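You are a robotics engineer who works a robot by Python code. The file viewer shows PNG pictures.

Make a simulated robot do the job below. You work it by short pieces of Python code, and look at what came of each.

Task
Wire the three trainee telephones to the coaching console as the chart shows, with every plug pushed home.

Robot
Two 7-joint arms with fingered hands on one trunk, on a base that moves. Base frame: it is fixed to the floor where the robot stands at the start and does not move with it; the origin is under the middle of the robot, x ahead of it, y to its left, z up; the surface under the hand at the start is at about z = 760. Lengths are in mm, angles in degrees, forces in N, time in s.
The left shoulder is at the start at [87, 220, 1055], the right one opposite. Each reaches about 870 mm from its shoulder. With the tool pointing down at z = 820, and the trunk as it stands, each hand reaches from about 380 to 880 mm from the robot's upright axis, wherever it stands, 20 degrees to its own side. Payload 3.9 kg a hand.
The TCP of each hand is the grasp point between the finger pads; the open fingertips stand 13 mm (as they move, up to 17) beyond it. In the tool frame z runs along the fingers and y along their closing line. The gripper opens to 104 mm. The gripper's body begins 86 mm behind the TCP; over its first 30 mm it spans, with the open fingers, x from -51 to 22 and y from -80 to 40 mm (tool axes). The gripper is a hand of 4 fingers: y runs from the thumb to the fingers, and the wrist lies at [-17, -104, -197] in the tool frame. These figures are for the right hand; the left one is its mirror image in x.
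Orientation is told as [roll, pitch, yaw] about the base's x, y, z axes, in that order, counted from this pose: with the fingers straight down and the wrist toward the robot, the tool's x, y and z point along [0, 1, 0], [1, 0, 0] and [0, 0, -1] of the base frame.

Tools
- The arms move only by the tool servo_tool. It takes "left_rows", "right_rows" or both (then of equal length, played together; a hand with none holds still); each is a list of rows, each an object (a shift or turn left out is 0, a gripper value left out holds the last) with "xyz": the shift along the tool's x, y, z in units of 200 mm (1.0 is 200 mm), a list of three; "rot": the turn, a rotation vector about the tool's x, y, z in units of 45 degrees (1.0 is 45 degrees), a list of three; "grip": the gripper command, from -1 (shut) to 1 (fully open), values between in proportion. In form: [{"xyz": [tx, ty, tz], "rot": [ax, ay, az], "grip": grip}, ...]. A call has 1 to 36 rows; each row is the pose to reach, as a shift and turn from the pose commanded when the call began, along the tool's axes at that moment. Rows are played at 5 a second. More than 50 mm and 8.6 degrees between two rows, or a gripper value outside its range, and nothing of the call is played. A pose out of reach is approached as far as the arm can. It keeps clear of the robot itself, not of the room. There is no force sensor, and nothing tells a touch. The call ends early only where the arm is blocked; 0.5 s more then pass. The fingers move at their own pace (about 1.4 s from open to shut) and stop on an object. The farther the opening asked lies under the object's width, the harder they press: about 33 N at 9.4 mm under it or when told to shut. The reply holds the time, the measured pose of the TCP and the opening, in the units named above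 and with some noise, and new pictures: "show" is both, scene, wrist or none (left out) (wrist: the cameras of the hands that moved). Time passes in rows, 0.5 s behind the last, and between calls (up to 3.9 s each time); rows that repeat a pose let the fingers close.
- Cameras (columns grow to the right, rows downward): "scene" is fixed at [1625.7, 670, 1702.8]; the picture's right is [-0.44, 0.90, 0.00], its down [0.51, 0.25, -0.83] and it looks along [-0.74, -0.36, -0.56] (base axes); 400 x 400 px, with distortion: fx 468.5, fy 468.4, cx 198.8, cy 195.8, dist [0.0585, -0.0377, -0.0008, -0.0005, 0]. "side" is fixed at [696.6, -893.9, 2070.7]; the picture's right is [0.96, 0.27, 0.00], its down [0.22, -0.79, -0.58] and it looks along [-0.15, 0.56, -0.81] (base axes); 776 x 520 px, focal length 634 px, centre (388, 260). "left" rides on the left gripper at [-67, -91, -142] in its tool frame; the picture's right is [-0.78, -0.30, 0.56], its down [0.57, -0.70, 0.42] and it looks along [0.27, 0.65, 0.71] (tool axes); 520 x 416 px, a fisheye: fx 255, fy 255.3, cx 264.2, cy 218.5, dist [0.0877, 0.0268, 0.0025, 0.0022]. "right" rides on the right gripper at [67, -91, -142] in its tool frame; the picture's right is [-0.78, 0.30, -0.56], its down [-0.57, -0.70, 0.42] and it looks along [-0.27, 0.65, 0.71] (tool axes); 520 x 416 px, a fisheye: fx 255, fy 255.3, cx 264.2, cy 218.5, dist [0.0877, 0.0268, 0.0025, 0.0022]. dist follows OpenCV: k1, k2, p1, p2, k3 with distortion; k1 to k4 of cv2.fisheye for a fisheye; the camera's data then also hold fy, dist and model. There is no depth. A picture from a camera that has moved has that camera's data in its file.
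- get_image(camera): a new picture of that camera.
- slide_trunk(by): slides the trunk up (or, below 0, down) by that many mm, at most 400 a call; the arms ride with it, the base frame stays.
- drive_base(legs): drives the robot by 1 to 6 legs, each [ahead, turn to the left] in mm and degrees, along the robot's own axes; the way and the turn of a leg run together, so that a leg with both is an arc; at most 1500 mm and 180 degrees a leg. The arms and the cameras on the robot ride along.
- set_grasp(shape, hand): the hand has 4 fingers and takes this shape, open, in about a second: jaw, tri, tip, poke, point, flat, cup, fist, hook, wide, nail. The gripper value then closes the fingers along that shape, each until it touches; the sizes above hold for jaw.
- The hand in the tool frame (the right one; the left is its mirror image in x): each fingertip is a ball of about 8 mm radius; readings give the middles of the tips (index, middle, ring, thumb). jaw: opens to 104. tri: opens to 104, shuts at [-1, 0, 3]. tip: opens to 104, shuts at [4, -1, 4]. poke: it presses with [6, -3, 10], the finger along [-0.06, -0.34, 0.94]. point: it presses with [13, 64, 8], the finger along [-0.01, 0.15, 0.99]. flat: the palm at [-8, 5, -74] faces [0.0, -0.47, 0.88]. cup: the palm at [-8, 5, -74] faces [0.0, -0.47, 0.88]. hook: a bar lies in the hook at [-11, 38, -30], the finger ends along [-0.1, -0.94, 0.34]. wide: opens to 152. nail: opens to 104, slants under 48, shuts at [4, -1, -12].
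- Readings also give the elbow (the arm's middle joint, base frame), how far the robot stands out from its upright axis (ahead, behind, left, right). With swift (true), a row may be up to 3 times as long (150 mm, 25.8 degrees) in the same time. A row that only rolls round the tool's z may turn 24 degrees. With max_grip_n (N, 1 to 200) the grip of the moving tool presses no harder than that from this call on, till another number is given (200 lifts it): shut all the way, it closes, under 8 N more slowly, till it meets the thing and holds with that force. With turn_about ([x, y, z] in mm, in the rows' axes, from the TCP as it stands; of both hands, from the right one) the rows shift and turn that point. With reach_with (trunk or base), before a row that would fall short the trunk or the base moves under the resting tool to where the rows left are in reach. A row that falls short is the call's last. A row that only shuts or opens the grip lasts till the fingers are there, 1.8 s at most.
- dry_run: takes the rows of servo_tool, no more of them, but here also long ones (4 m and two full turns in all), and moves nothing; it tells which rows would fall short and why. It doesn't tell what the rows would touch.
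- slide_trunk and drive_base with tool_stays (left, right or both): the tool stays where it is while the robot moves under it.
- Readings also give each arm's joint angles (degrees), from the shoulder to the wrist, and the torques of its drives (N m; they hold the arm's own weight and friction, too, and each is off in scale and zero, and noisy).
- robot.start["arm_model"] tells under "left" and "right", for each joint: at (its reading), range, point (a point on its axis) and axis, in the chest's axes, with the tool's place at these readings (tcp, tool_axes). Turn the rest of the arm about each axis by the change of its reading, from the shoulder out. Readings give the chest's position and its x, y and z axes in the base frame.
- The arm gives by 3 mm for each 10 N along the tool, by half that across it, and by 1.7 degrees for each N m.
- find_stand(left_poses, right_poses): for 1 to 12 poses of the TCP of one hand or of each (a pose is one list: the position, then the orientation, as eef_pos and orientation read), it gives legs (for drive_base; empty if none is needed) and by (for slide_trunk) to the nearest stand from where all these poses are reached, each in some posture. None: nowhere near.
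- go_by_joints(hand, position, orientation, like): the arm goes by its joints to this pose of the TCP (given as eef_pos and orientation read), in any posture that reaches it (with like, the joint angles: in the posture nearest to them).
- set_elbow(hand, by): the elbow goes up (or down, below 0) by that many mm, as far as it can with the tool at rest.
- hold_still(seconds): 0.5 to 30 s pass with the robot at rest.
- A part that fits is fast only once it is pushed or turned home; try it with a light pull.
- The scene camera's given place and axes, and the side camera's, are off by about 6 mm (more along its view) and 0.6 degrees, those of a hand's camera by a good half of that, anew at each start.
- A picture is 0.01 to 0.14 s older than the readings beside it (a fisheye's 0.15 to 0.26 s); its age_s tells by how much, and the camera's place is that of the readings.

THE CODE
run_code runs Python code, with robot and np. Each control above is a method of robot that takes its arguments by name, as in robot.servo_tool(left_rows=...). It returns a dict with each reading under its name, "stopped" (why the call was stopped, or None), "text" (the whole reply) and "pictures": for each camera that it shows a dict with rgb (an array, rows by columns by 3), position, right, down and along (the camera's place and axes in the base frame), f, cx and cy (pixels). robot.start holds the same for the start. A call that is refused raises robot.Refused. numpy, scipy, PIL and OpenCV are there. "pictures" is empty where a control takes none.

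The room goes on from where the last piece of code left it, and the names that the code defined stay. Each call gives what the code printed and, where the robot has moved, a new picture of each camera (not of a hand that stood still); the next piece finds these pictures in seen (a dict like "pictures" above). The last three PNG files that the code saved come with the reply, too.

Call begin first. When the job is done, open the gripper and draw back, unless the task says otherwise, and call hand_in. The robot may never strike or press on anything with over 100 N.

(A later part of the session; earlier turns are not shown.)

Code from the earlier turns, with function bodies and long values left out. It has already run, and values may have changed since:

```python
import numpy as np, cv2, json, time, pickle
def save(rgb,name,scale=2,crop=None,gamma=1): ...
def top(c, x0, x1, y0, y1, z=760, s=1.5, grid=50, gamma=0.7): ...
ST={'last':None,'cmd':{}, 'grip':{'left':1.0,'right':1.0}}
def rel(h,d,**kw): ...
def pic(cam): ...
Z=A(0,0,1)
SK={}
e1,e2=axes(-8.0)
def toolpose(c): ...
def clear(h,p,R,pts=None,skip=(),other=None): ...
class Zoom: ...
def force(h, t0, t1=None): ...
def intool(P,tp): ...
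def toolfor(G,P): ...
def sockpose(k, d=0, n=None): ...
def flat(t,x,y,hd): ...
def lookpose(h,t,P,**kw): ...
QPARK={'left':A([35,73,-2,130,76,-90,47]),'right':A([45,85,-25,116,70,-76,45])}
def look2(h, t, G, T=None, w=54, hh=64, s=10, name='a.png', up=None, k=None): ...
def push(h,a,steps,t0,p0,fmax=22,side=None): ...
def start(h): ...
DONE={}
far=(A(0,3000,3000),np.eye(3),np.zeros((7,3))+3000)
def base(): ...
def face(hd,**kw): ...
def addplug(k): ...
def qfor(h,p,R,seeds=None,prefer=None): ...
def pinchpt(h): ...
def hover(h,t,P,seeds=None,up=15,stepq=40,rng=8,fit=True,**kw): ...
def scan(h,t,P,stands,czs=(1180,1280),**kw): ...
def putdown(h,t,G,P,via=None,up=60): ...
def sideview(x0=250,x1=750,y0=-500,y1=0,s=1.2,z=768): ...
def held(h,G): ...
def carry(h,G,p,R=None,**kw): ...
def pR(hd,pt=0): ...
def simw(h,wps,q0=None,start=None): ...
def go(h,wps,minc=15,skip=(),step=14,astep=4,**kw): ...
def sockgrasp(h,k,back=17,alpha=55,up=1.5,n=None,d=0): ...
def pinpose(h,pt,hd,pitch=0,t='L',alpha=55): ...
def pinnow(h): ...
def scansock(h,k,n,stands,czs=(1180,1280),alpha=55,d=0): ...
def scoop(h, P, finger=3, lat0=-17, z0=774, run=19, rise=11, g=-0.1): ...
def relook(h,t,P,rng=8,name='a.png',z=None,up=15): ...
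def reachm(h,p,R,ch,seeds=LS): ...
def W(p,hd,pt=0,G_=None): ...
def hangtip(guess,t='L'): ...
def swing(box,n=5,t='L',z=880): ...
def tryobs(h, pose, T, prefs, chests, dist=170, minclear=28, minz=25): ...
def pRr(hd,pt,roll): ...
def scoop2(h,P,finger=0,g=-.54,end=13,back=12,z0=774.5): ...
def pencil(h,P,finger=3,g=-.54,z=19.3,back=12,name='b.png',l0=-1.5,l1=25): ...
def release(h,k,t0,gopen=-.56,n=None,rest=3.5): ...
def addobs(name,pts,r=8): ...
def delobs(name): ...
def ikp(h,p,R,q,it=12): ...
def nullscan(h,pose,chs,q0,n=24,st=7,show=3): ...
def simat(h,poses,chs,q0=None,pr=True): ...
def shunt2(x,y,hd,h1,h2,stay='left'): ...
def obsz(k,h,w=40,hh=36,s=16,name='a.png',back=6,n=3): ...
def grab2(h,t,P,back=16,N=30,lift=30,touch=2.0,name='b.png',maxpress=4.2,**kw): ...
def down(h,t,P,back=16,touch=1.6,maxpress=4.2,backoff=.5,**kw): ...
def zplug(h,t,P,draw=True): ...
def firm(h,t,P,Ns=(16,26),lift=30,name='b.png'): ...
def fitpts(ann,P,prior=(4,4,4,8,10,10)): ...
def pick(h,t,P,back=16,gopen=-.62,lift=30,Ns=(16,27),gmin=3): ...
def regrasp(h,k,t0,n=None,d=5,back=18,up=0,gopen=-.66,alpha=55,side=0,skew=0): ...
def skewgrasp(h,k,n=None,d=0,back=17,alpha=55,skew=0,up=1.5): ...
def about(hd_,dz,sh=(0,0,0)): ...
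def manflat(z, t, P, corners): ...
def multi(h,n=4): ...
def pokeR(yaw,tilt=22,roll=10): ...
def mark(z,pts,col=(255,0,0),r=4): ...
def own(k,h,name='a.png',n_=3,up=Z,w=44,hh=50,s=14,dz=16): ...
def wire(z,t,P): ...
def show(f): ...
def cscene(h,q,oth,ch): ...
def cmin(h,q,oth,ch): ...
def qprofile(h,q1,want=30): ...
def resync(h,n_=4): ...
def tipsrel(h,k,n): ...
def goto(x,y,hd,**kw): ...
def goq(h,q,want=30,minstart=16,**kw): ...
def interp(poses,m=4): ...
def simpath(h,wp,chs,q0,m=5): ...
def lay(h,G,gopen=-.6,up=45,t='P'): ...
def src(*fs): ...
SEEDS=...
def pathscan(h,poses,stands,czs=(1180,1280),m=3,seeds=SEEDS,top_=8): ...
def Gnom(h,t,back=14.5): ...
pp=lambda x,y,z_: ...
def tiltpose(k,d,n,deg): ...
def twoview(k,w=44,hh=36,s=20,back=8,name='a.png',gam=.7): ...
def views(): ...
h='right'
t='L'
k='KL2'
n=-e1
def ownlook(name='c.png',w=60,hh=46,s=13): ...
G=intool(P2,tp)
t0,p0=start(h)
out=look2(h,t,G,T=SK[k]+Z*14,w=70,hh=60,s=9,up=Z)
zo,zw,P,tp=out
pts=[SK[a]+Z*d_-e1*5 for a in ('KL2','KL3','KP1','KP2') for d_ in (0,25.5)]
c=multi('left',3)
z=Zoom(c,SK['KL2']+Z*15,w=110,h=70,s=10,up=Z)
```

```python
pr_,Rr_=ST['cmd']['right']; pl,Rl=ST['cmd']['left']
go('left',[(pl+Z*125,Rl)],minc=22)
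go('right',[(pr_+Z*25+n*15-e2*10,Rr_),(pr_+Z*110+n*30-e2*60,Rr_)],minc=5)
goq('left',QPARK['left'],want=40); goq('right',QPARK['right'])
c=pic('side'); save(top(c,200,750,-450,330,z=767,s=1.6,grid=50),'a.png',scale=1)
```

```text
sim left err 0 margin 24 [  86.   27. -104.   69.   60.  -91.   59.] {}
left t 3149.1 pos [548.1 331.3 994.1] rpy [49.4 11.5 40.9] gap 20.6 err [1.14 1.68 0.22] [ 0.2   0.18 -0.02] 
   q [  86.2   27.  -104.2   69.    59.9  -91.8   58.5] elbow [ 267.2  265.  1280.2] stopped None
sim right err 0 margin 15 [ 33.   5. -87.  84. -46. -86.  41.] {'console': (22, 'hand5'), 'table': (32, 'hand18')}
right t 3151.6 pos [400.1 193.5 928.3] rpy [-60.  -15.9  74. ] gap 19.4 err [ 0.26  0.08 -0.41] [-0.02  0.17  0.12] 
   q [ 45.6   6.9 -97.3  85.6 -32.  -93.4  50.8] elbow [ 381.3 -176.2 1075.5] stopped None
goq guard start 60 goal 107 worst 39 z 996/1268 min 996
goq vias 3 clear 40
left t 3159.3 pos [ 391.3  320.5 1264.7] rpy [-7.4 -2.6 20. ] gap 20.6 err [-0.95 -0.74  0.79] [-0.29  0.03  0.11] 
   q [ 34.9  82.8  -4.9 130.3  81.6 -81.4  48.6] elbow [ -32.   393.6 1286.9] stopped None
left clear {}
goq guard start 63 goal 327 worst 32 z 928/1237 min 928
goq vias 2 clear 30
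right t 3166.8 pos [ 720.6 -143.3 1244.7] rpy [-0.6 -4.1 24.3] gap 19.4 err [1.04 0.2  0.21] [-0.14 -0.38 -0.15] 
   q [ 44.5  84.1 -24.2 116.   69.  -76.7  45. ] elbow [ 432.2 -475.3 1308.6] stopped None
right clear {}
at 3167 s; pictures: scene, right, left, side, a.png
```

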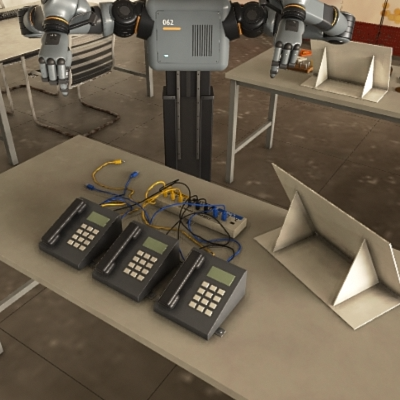

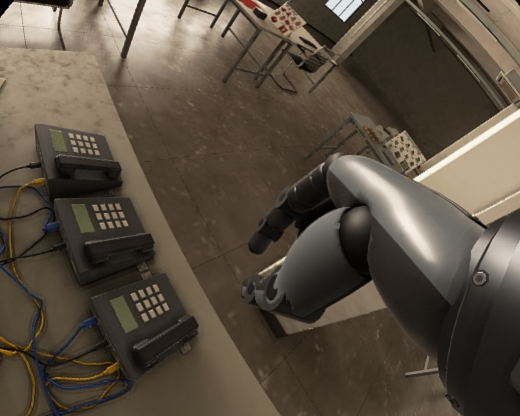

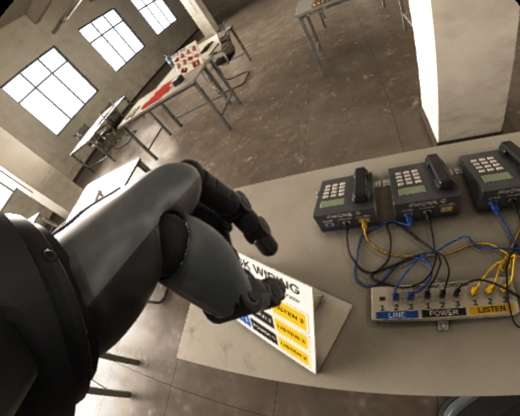

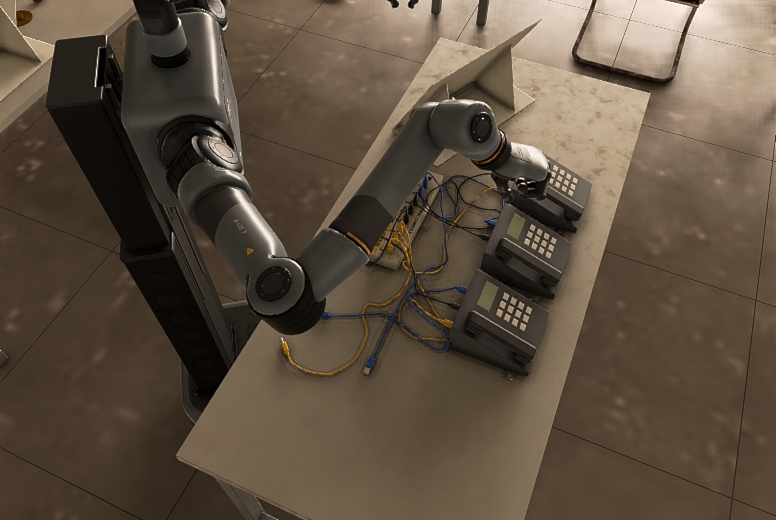

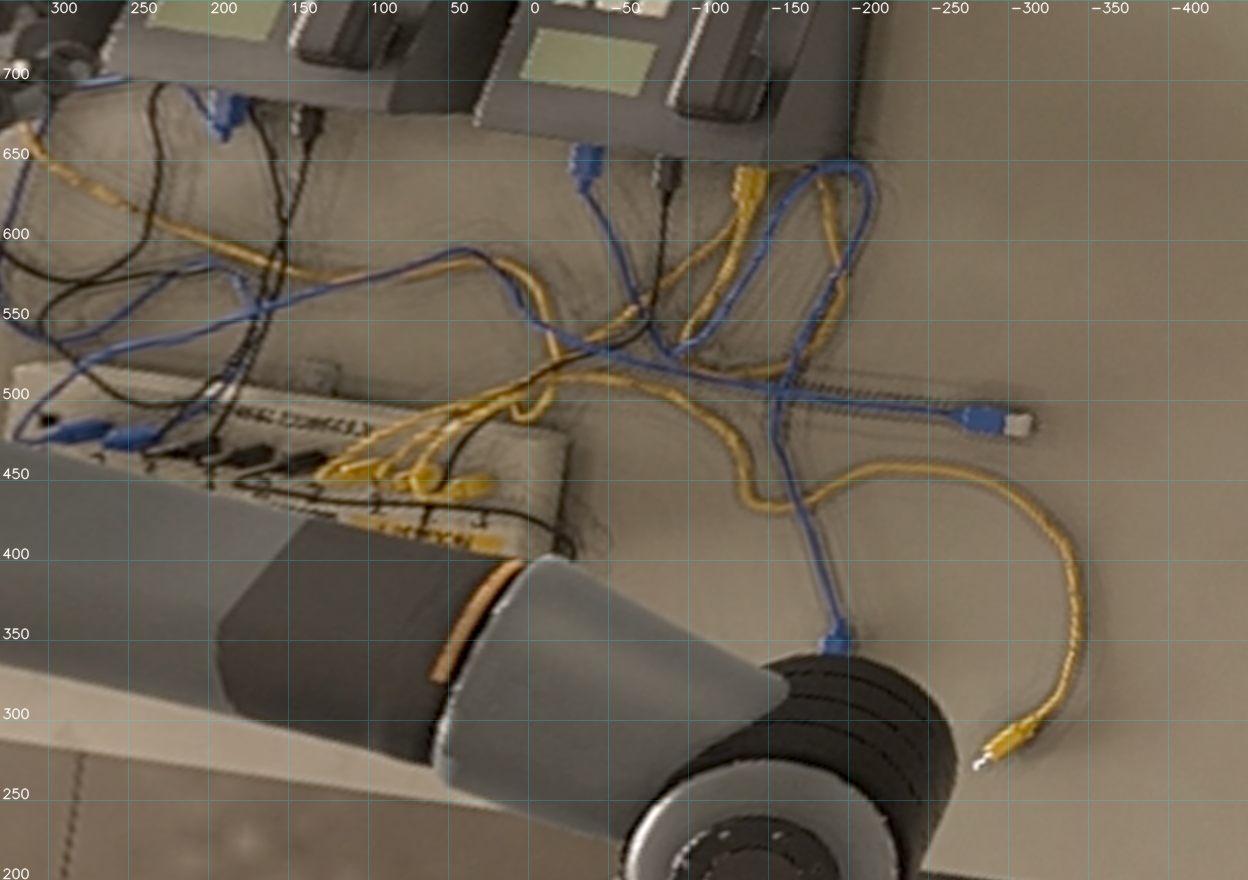

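```python
delobs('cordB3'); addobs('cordB3',[SK['KL2']+Z*40,SK['KL2']+Z*72,SK['KL2']+Z*72+e1*40-e2*40,SK['KL2']+Z*30+e1*70-e2*100,SK['KL2']+Z*50+e1*20-e2*40],r=6)
h='left'; t='L'; k='AL'; n=None; Rs=sockpose(k)[1]
Gn=Gnom(h,t,16); P=flat(t,486,-309,-95)
print({a:v for a,v in clear(h,*toolfor(Gn,sockpose(k,0)),other=far).items() if v[0]<60},{a:v for a,v in clear(h,*toolfor(Gn,sockpose(k,50)),other=far).items() if v[0]<60})
r1=pathscan(h,[lookpose(h,t,P),toolfor(Gn,P),W((500,-290,950),-85,10,Gn)],[(x,y,hd) for x in (-60,0) for y in (-160,-110) for hd in (-20,-5,10)],czs=(1280,),m=1,top_=8,seeds=SEEDS[:2])
print()
r2=pathscan(h,[toolfor(Gn,(SK[k]-e1*60+Z*200,Rs)),toolfor(Gn,sockpose(k,40)),toolfor(Gn,sockpose(k,0))],[(x,y,hd) for x in (10,45) for y in (-130,-80) for hd in (-5,10,20)],czs=(1220,1280),m=1,top_=14,seeds=SEEDS[:2])
```

```text
{'phoneA': (6, 'hand5'), 'hsA': (37, 'hand6'), 'plugKL3': (57, 'hand17'), 'plugAY': (41, 'hand7'), 'plugAP': (4, 'hand6'), 'plugKL2': (38, 'hand16'), 'table': (46, 'hand11')} {'chart': (34, 'hand13'), 'phoneA': (56, 'hand5'), 'plugKL3': (57, 'hand17'), 'plugAY': (41, 'hand7'), 'plugAP': (15, 'hand5'), 'plugKL2': (38, 'hand16'), 'table': (46, 'hand11')}
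(38, (-60, -160, -5), 1280, [25, 26, -63, 87, 2, -43, 105], [22, 21, -50, 105, 2, -61, 106])
(34, (0, -110, -5), 1280, [23, 21, -68, 90, -7, -49, 113], [19, 16, -57, 107, -8, -66, 112])
(33, (-60, -110, -20), 1280, [14, 30, -51, 93, -5, -48, 110], [12, 25, -41, 111, -5, -64, 111])
(32, (-60, -110, -5), 1280, [31, 20, -68, 80, 1, -44, 111], [27, 16, -54, 98, -1, -61, 111])
(29, (0, -160, -5), 1280, [17, 27, -63, 96, -6, -47, 107], [13, 22, -53, 114, -6, -64, 108])
(29, (0, -160, 10), 1280, [32, 17, -77, 85, 1, -44, 108], [27, 13, -64, 103, 0, -61, 107])
(27, (-60, -160, -20), 1280, [8, 34, -47, 98, -3, -45, 105], [6, 30, -37, 117, -2, -62, 108])
(26, (-60, -160, -20), 1280, [12, 39, -52, 98, -3, -44, 113], [14, 44, -47, 118, 1, -60, 123])

(18, (10, -130, -5), 1280, [12, 37, 4, 92, -1, -84, 114], [26, 30, -14, 44, -8, -51, 132])
(18, (45, -130, 10), 1280, [25, 32, -14, 89, -1, -84, 116], [38, 20, -29, 36, -8, -49, 135])
(17, (10, -130, -5), 1280, [10, 45, -2, 94, 7, -83, 121], [27, 38, -30, 47, 3, -51, 141])
(17, (45, -130, -5), 1280, [6, 35, 7, 100, -1, -85, 112], [17, 30, -10, 58, -10, -55, 131])
(16, (10, -130, -5), 1220, [16, 40, 6, 96, 2, -91, 111], [22, 33, -9, 59, -6, -61, 126])
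(16, (10, -130, 10), 1220, [35, 35, -16, 84, 5, -88, 115], [44, 21, -29, 36, -3, -54, 130])
(16, (10, -80, -5), 1280, [13, 30, 3, 96, -8, -88, 114], [24, 26, -14, 51, -13, -56, 135])
(16, (45, -130, -5), 1220, [9, 40, 9, 104, 3, -93, 110], [14, 33, -7, 70, -6, -64, 126])
(16, (45, -130, 10), 1220, [29, 33, -11, 93, 1, -91, 112], [34, 23, -23, 53, -7, -60, 127])
(16, (45, -130, 20), 1220, [41, 32, -28, 84, 8, -88, 119], [49, 14, -39, 34, -1, -53, 131])
(16, (45, -80, -5), 1280, [7, 28, 5, 104, -9, -90, 112], [16, 26, -11, 62, -14, -60, 134])
(16, (45, -80, 10), 1280, [24, 25, -15, 92, -7, -88, 117], [35, 17, -28, 43, -13, -55, 137])
(15, (10, -130, -5), 1220, [13, 52, -2, 98, 14, -90, 121], [23, 44, -27, 62, 8, -61, 137])
(15, (10, -130, 10), 1220, [37, 44, -25, 86, 14, -87, 123], [46, 28, -46, 40, 10, -55, 137])
at 3167 s; pictures: none, as the robot has not moved
```

```python
face(-5); print(base())
pk,Rk=lookpose(h,t,P)
q=qfor(h,pk+Z*60,Rk,seeds=[[20,22,-66,95,-8,-49,112]])
goq(h,q)
go(h,[(pk+Z*15,Rk)],grip=-.58)
c=multi(h,3); z=Zoom(c,P[0]-P[1][:,0]*12,w=100,h=80,s=9.5)
save(np.hstack([z.im,wire(z,t,P)]),'a.png',scale=1,gamma=.75)
```

```text
base [37.3, -123.4, -4.9] None
[  37.3 -123.4   -4.9]
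qfor [ 18.  26. -66. 106.  -8. -59. 110.] margin 38
goq guard start 105 goal 70 worst 39 z 1265/867 min 867
goq vias 0 clear 30
left t 3174.1 pos [ 491.2 -247.5  869.3] rpy [-34.4   7.    9.5] gap 20.6 err [-0.05  0.13  0.77] [ 0.02 -0.05  0.19] 
   q [ 15.3  24.1 -64.1 105.5  -8.7 -59.2 106.3] elbow [ 230.4  168.2 1029.6] stopped None
left clear {}
sim left err 0 margin 42 [ 14.  23. -66.  98. -12. -52. 109.] {}
left t 3175.2 pos [ 490.4 -247.3  822.7] rpy [-34.3   7.1   9.5] gap 23.8 err [-0.57 -0.38  0.56] [0.13 0.04 0.18] 
   q [ 13.3  22.2 -64.7  97.5 -12.4 -52.1 108.2] elbow [ 217.2  163.4 1022.9] stopped None
at 3176 s; pictures: scene, right, left, side, a.png
```

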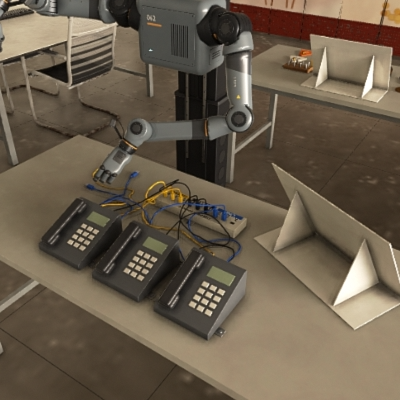

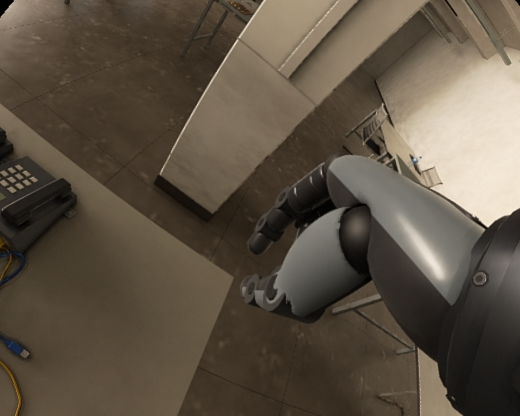

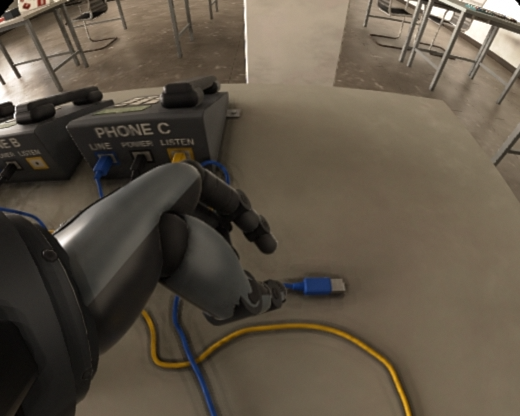

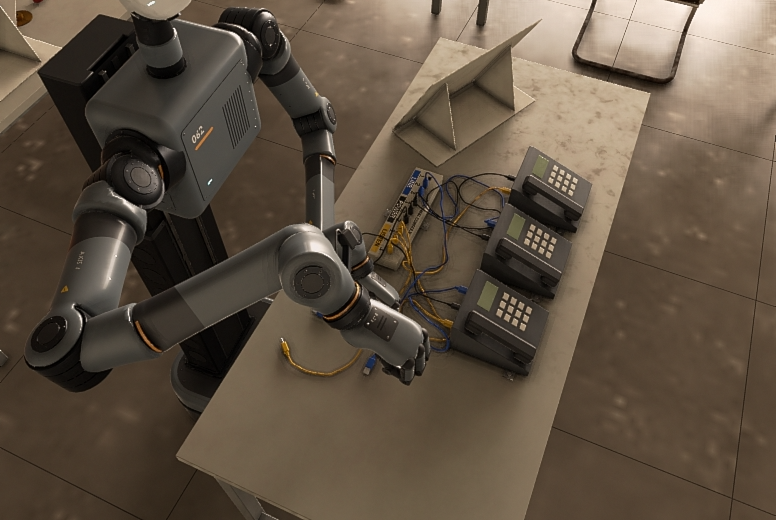

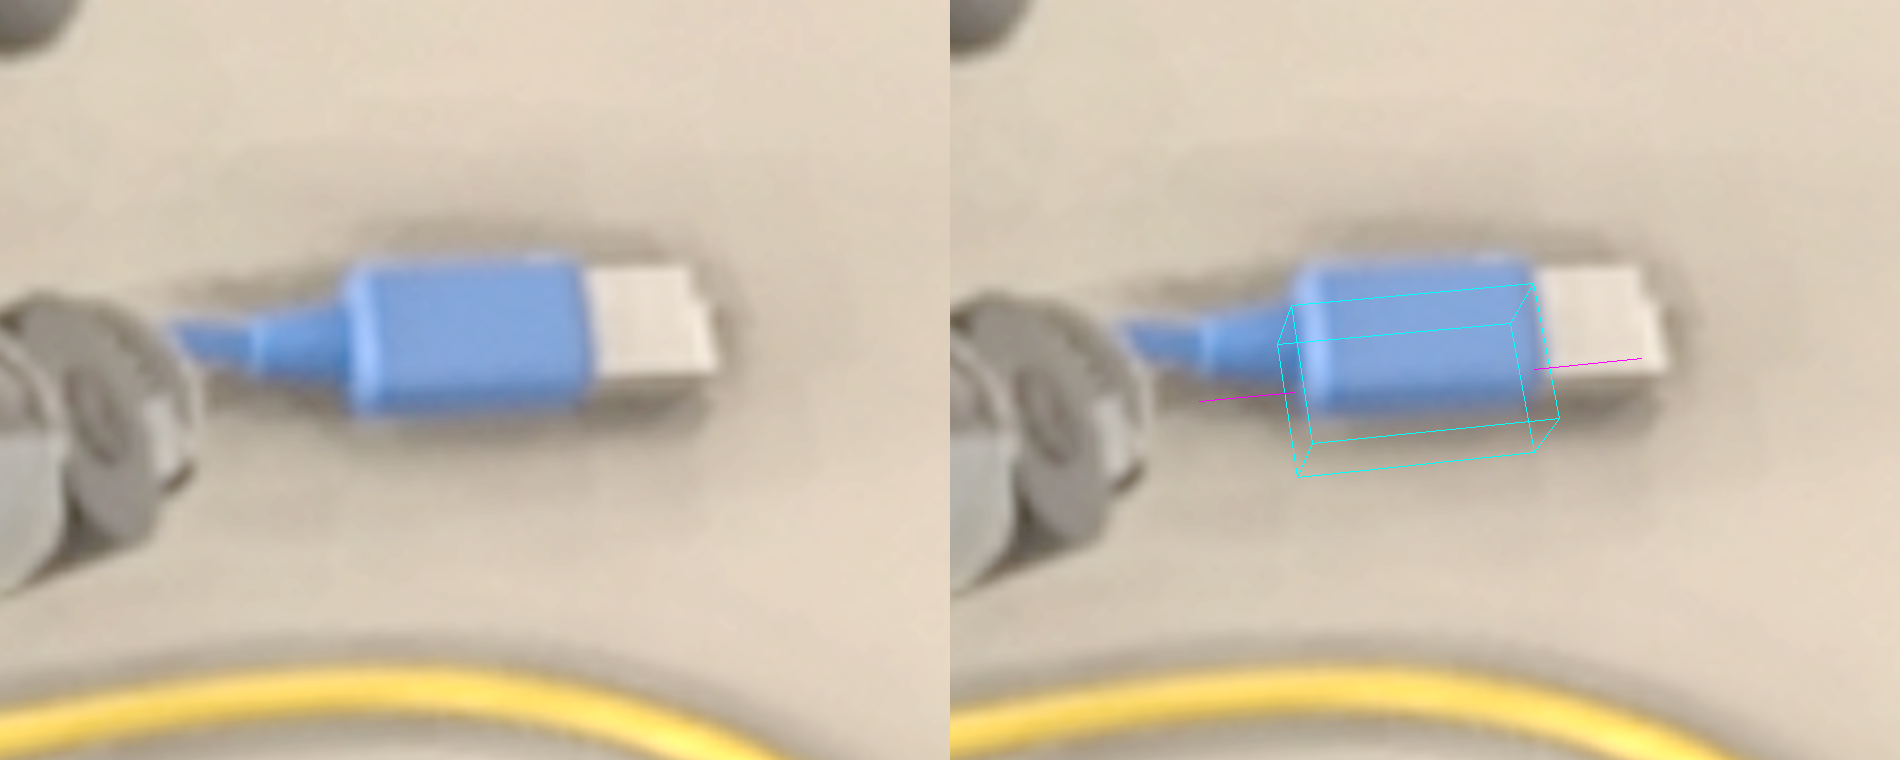

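```python
P=manflat(z,t,P,[(582,257),(346,264),(362,394),(601,386)])
G=pick(h,t,P,back=15,gopen=-.6,Ns=(16,24),gmin=6)
```

```text
manflat [ 489.28 -309.82  -98.1 ] [ 0.5  0.  -0.3  0.1 -0.6  0.1  0.3 -0.3]
vfix d [  0.86 -42.53 -29.16] [-0.18  0.03 -3.46]
vfix d [ -0.84   0.09 -16.14] [0.13 0.1  0.17]
mean corr [-0.13  1.17  0.07]
pressed 1.8 F [ 0.46 -0.69  2.63]
soft gap 12.7 [-0.83 -1.06  3.33]
gaps [11.9, 10.5, 10.0, 9.9] [[-7.7, 9.3, 4.2], [2.2, -14.0, 2.7]]
at 3198 s; pictures: scene, left, side, a.png, b.png
```

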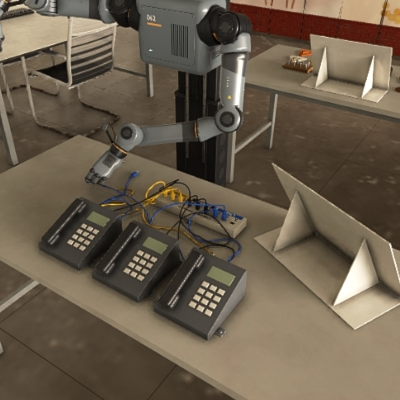

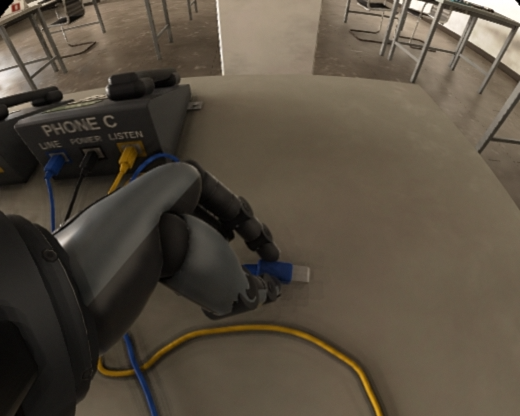

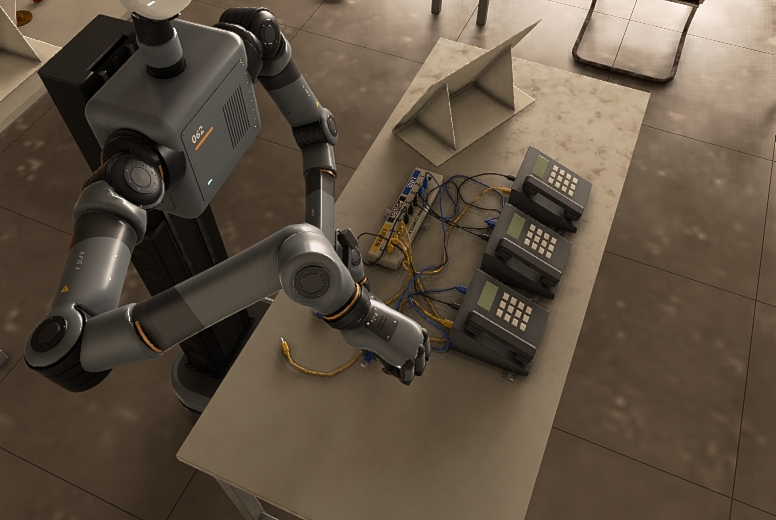

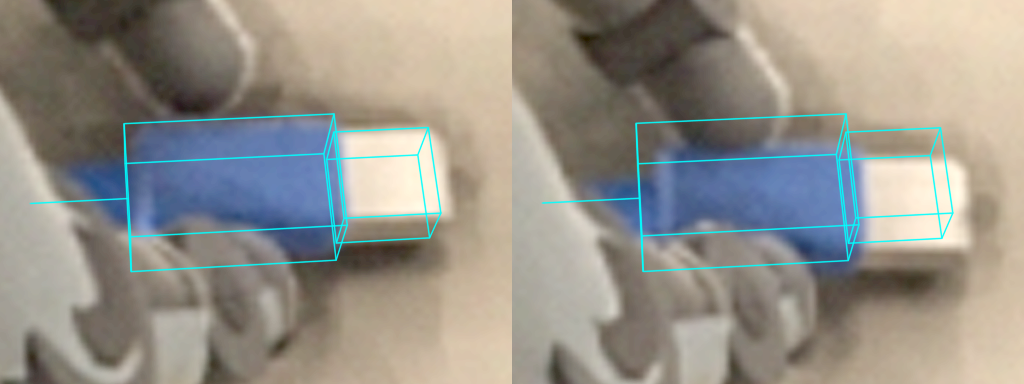

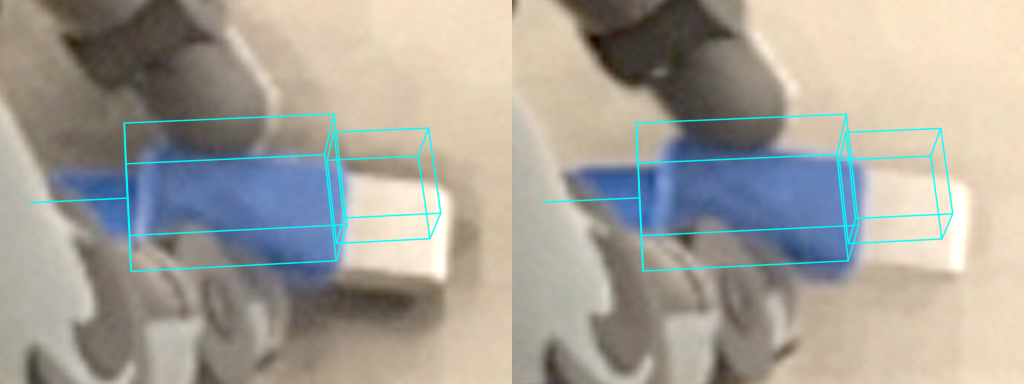

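```python
c,Pn,zw=ownlook('b.png')
go(h,[W((510,-280,900),-92,10),W((560,-170,1050),-65,28)],step=16)
face(3,tool_stays='left')
go(h,[W((610,-10,1120),-40,36),W((625,160,1140),-20,38)],step=16)
c,Pn,zw=ownlook(); views()
```

```text
gap 9.9
sim left err 0 margin 17 [ -0.  24. -43. 127. -19. -60. 124.] {}
left t 3203.0 pos [ 549.8 -154.7 1043.1] rpy [-62.6  12.8  34.2] gap 9.9 err [-0.93  0.06  0.68] [ 0.07 -0.06  0.07] 
   q [  0.3  24.3 -44.  127.4 -19.1 -60.8 125.3] elbow [ 161.5  188.4 1017.7] stopped None
base [39.3, -123.4, 2.9] None
sim left err 0 margin 15 [ -1.  16. -14. 127. -25. -67. 130.] {}
left t 3209.8 pos [ 609.8  164.2 1129.6] rpy [-72.9  14.1  76.5] gap 9.7 err [0.64 0.52 0.14] [ 0.15 -0.12 -0.2 ] 
   q [ -1.1  21.7 -16.2 127.6 -24.  -67.7 135.8] elbow [ 113.9  199.2 1017.7] stopped None
gap 9.7
at 3211 s; pictures: scene, right, left, side, c.png, a.png, b.png
```

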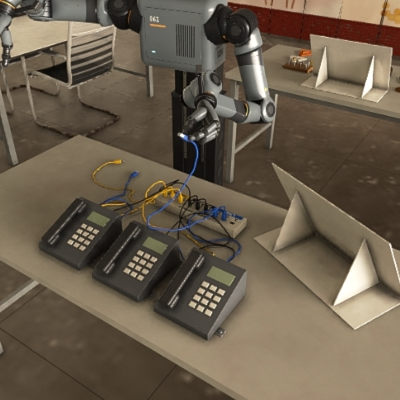

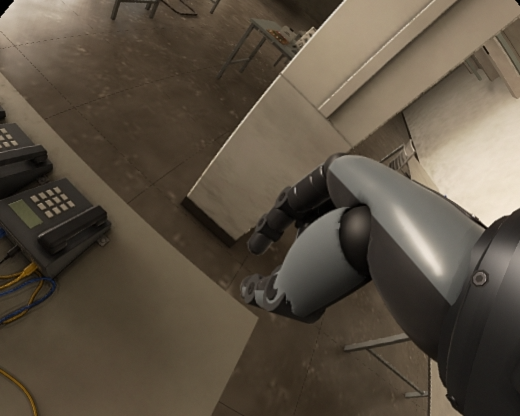

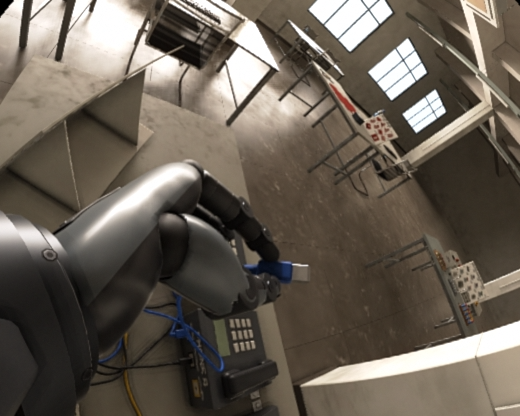

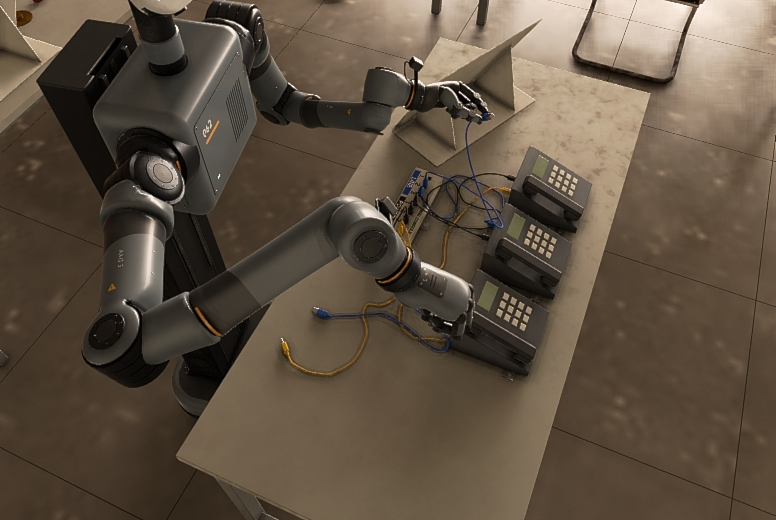

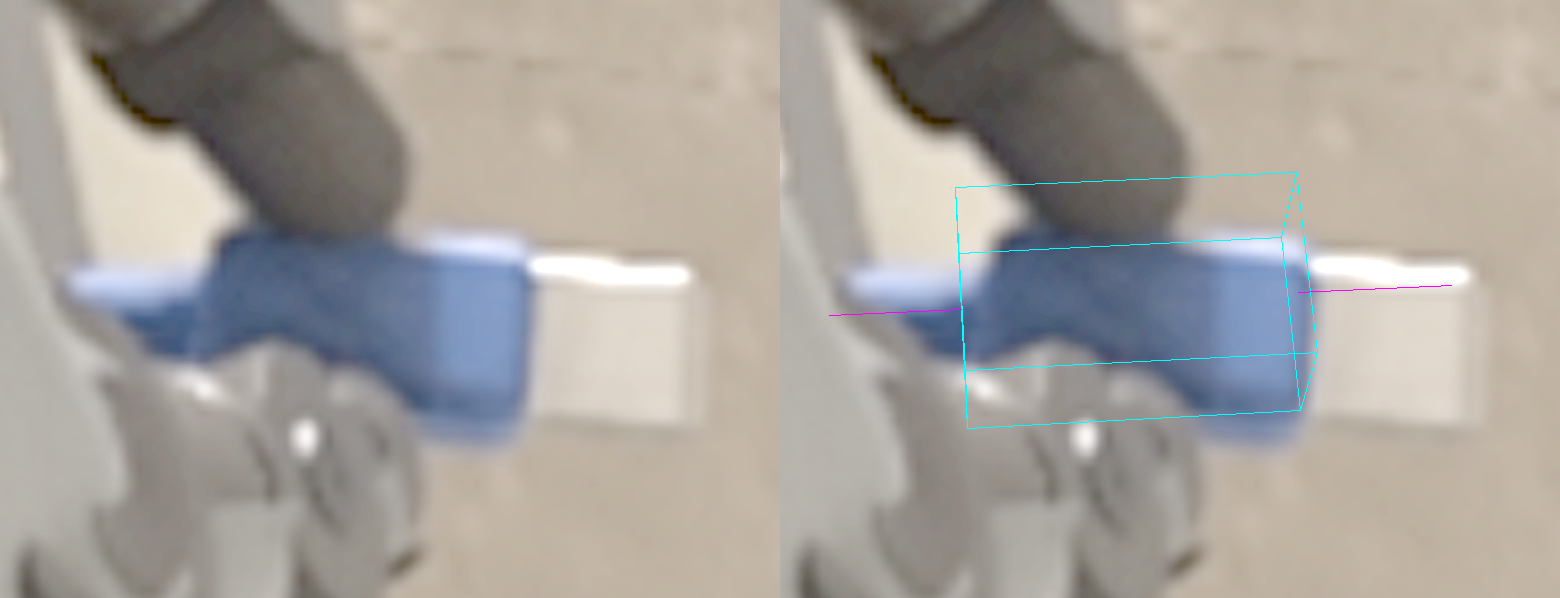

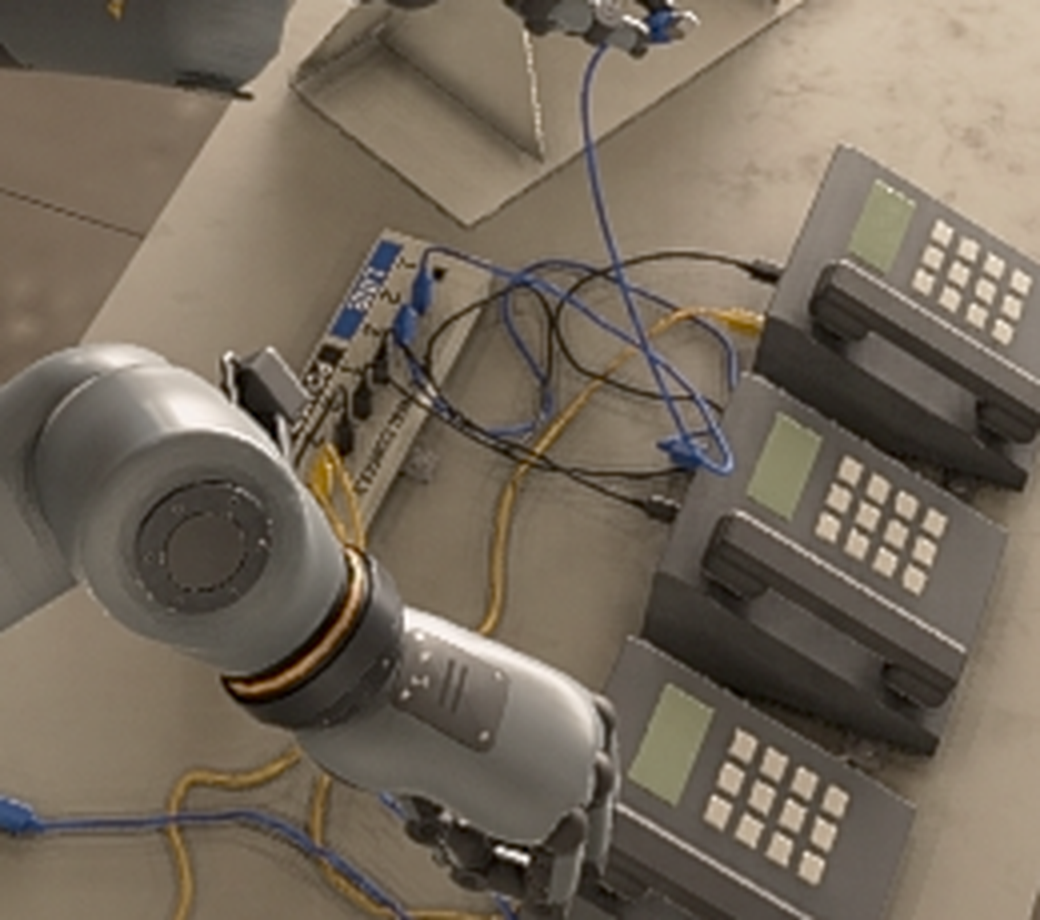

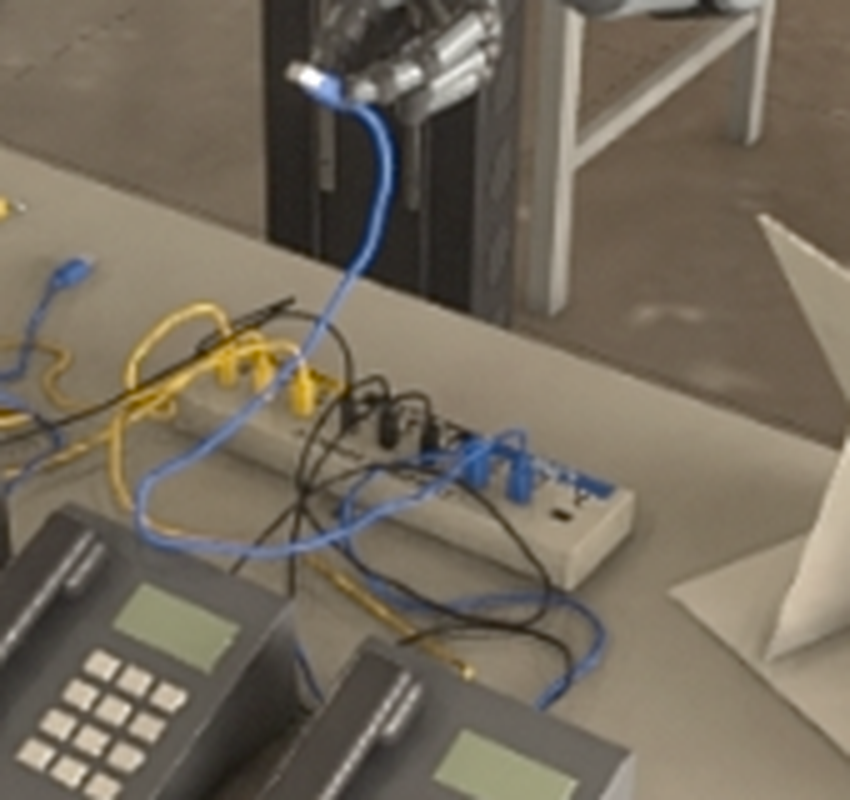

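```python
c,Pn,zw=ownlook(); views(); print(base(), ST['last']['left_joint angles'])
```

```text
gap 9.7
[  39.3 -123.4    2.9] [-1.1, 21.6, -16.3, 127.6, -24.1, -67.8, 135.9]
at 3211 s; pictures: scene, side, c.png, a.png, b.png
```

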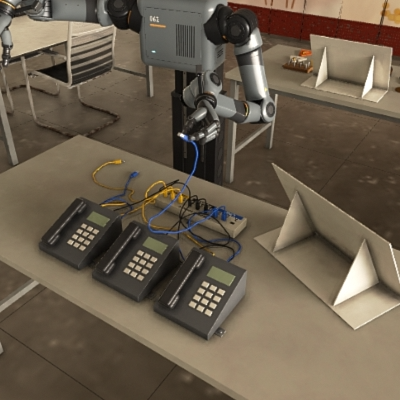

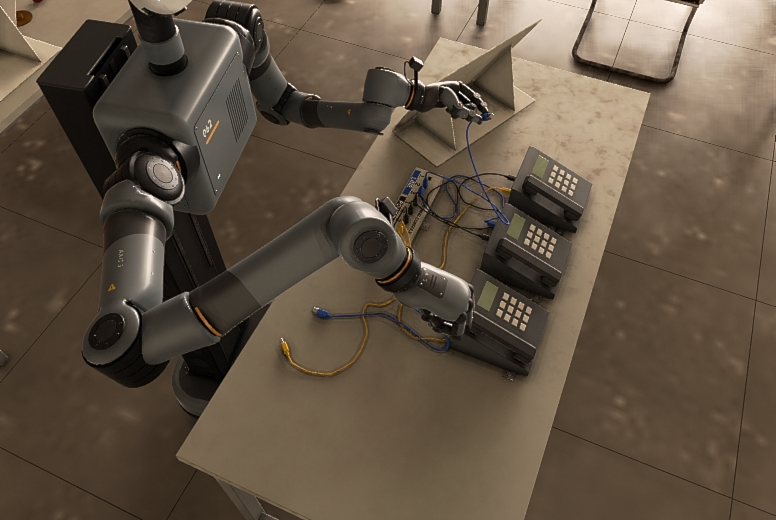

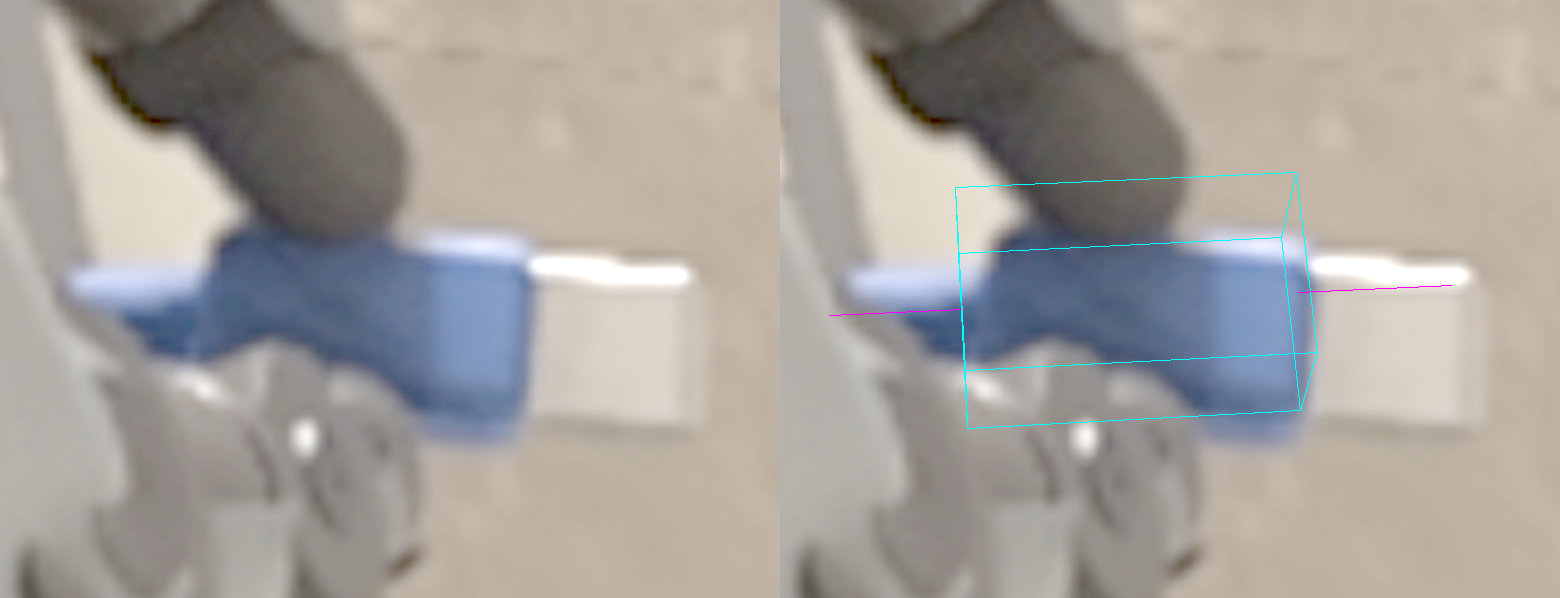

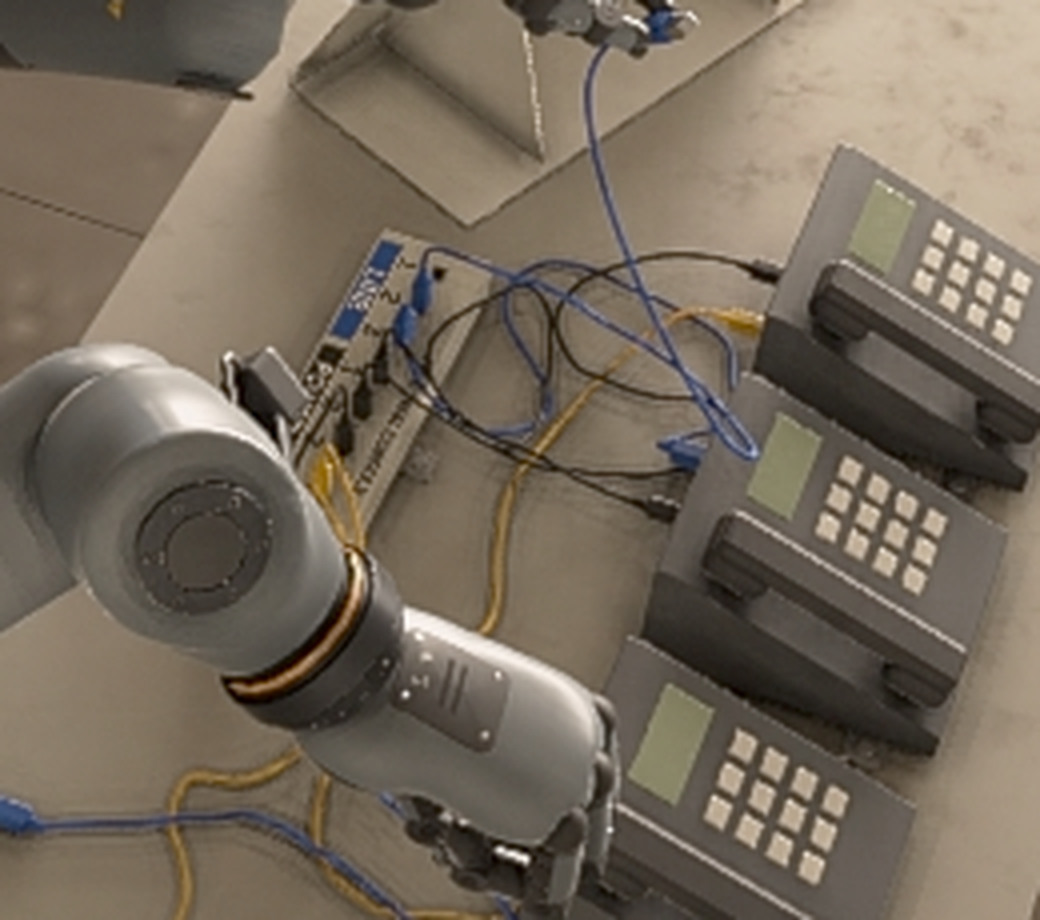

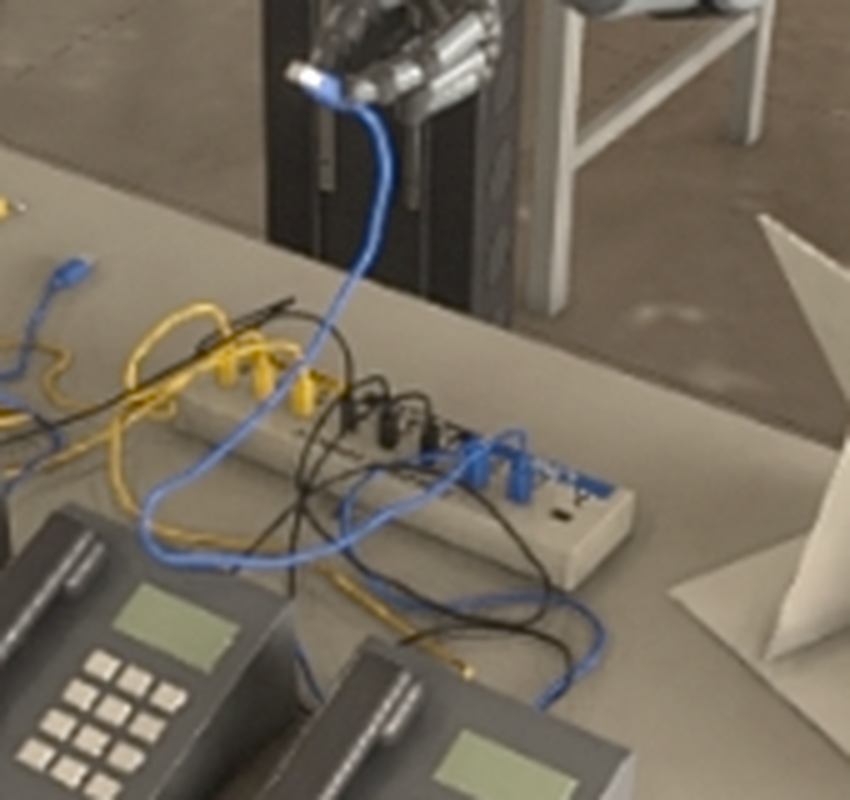

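```python
P2=fitpts([(zw,(12,0,0),700,352),(zw,(0,0,0),528,340),(zw,(-26,0,0),205,322)],Pn,prior=(3,3,.5,2,2,12))
G=intool(P2,toolpose(c)); print(G)
save(wire(zw,t,P2),'c.png',scale=1,gamma=.65)
print(SK['AL'], sockpose('AL',45))
wps=[W((625,240,1140),-20,38),W((625,310,1120),-15,30),W((640,330,1000),-10,15),W((660,360,900),-8,0),toolfor(G,sockpose('AL',45))]
for i in range(1,len(wps)+1):
    q,me,mm,worst=simw(h,wps[:i]); print(i,'err %.0f margin %.0f'%(me,mm),np.round(q),{k_:v for k_,v in worst.items() if v[0]<45})
```

```text
fit dx [ 1.17 -4.15 -0.08 -0.02 -0.32 -6.95] res mm [-0.4 -0.1  0.8  0.1 -0.4 -0.1]
(array([-14.33,  -6.81,  13.09]), array([[-0.74, -0.36, -0.56],
       [-0.36,  0.93, -0.12],
       [ 0.56,  0.11, -0.82]]))
[728.88 363.97 800.2 ] (array([684.31, 370.24, 800.2 ]), array([[ 0.99,  0.14,  0.  ],
       [-0.14,  0.99,  0.  ],
       [ 0.  , -0.  ,  1.  ]]))
1 err 0 margin 17 [ -1.  19.  -4. 126. -15. -68. 130.] {}
2 err 0 margin 17 [  2.  22.   3. 121. -10. -73. 124.] {'chart': (43, 'hand16')}
3 err 0 margin 17 [  5.  21.  -2. 104. -17. -75. 125.] {'chart': (43, 'hand16')}
4 err 0 margin 17 [ 14.  22.  -5.  81. -17. -75. 124.] {'chart': (43, 'hand16')}
5 err 0 margin 17 [ 21.  20.  -9.  53. -21. -57. 134.] {'chart': (42, 'hand13'), 'plugAY': (39, 'hand7'), 'plugAP': (10, 'hand6'), 'plugKL2': (30, 'hand16'), 'cordB3': (40, 'fore'), 'table': (44, 'hand11')}
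at 3211 s; pictures: c.png
```

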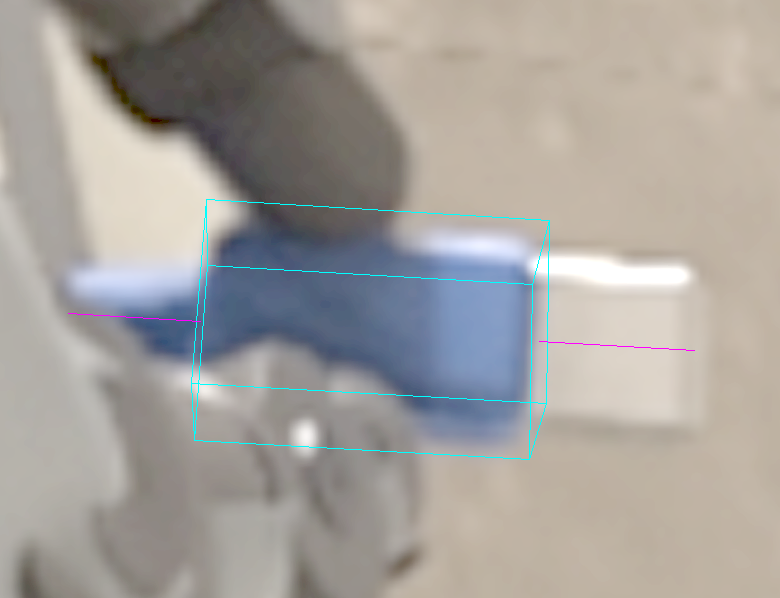

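```python
go(h,[W((615,240,1140),-20,38),W((610,310,1130),-15,32)],step=12,astep=3)
views(); print(ST['last']['left_finger_gap'])
```

```text
sim left err 0 margin 16 [ -1.  22.   4. 124. -10. -73. 125.] {}
left t 3214.3 pos [ 591.   313.9 1119.4] rpy [-65.9  17.2  89.3] gap 9.7 err [-1.21 -0.57 -1.29] [-0.18 -0.26 -0.  ] 
   q [ -2.4  27.5   2.1 124.9  -8.1 -72.5 130.2] elbow [ 106.4  236.8 1035.5] stopped None
9.7
at 3214 s; pictures: scene, left, side, a.png, b.png
```

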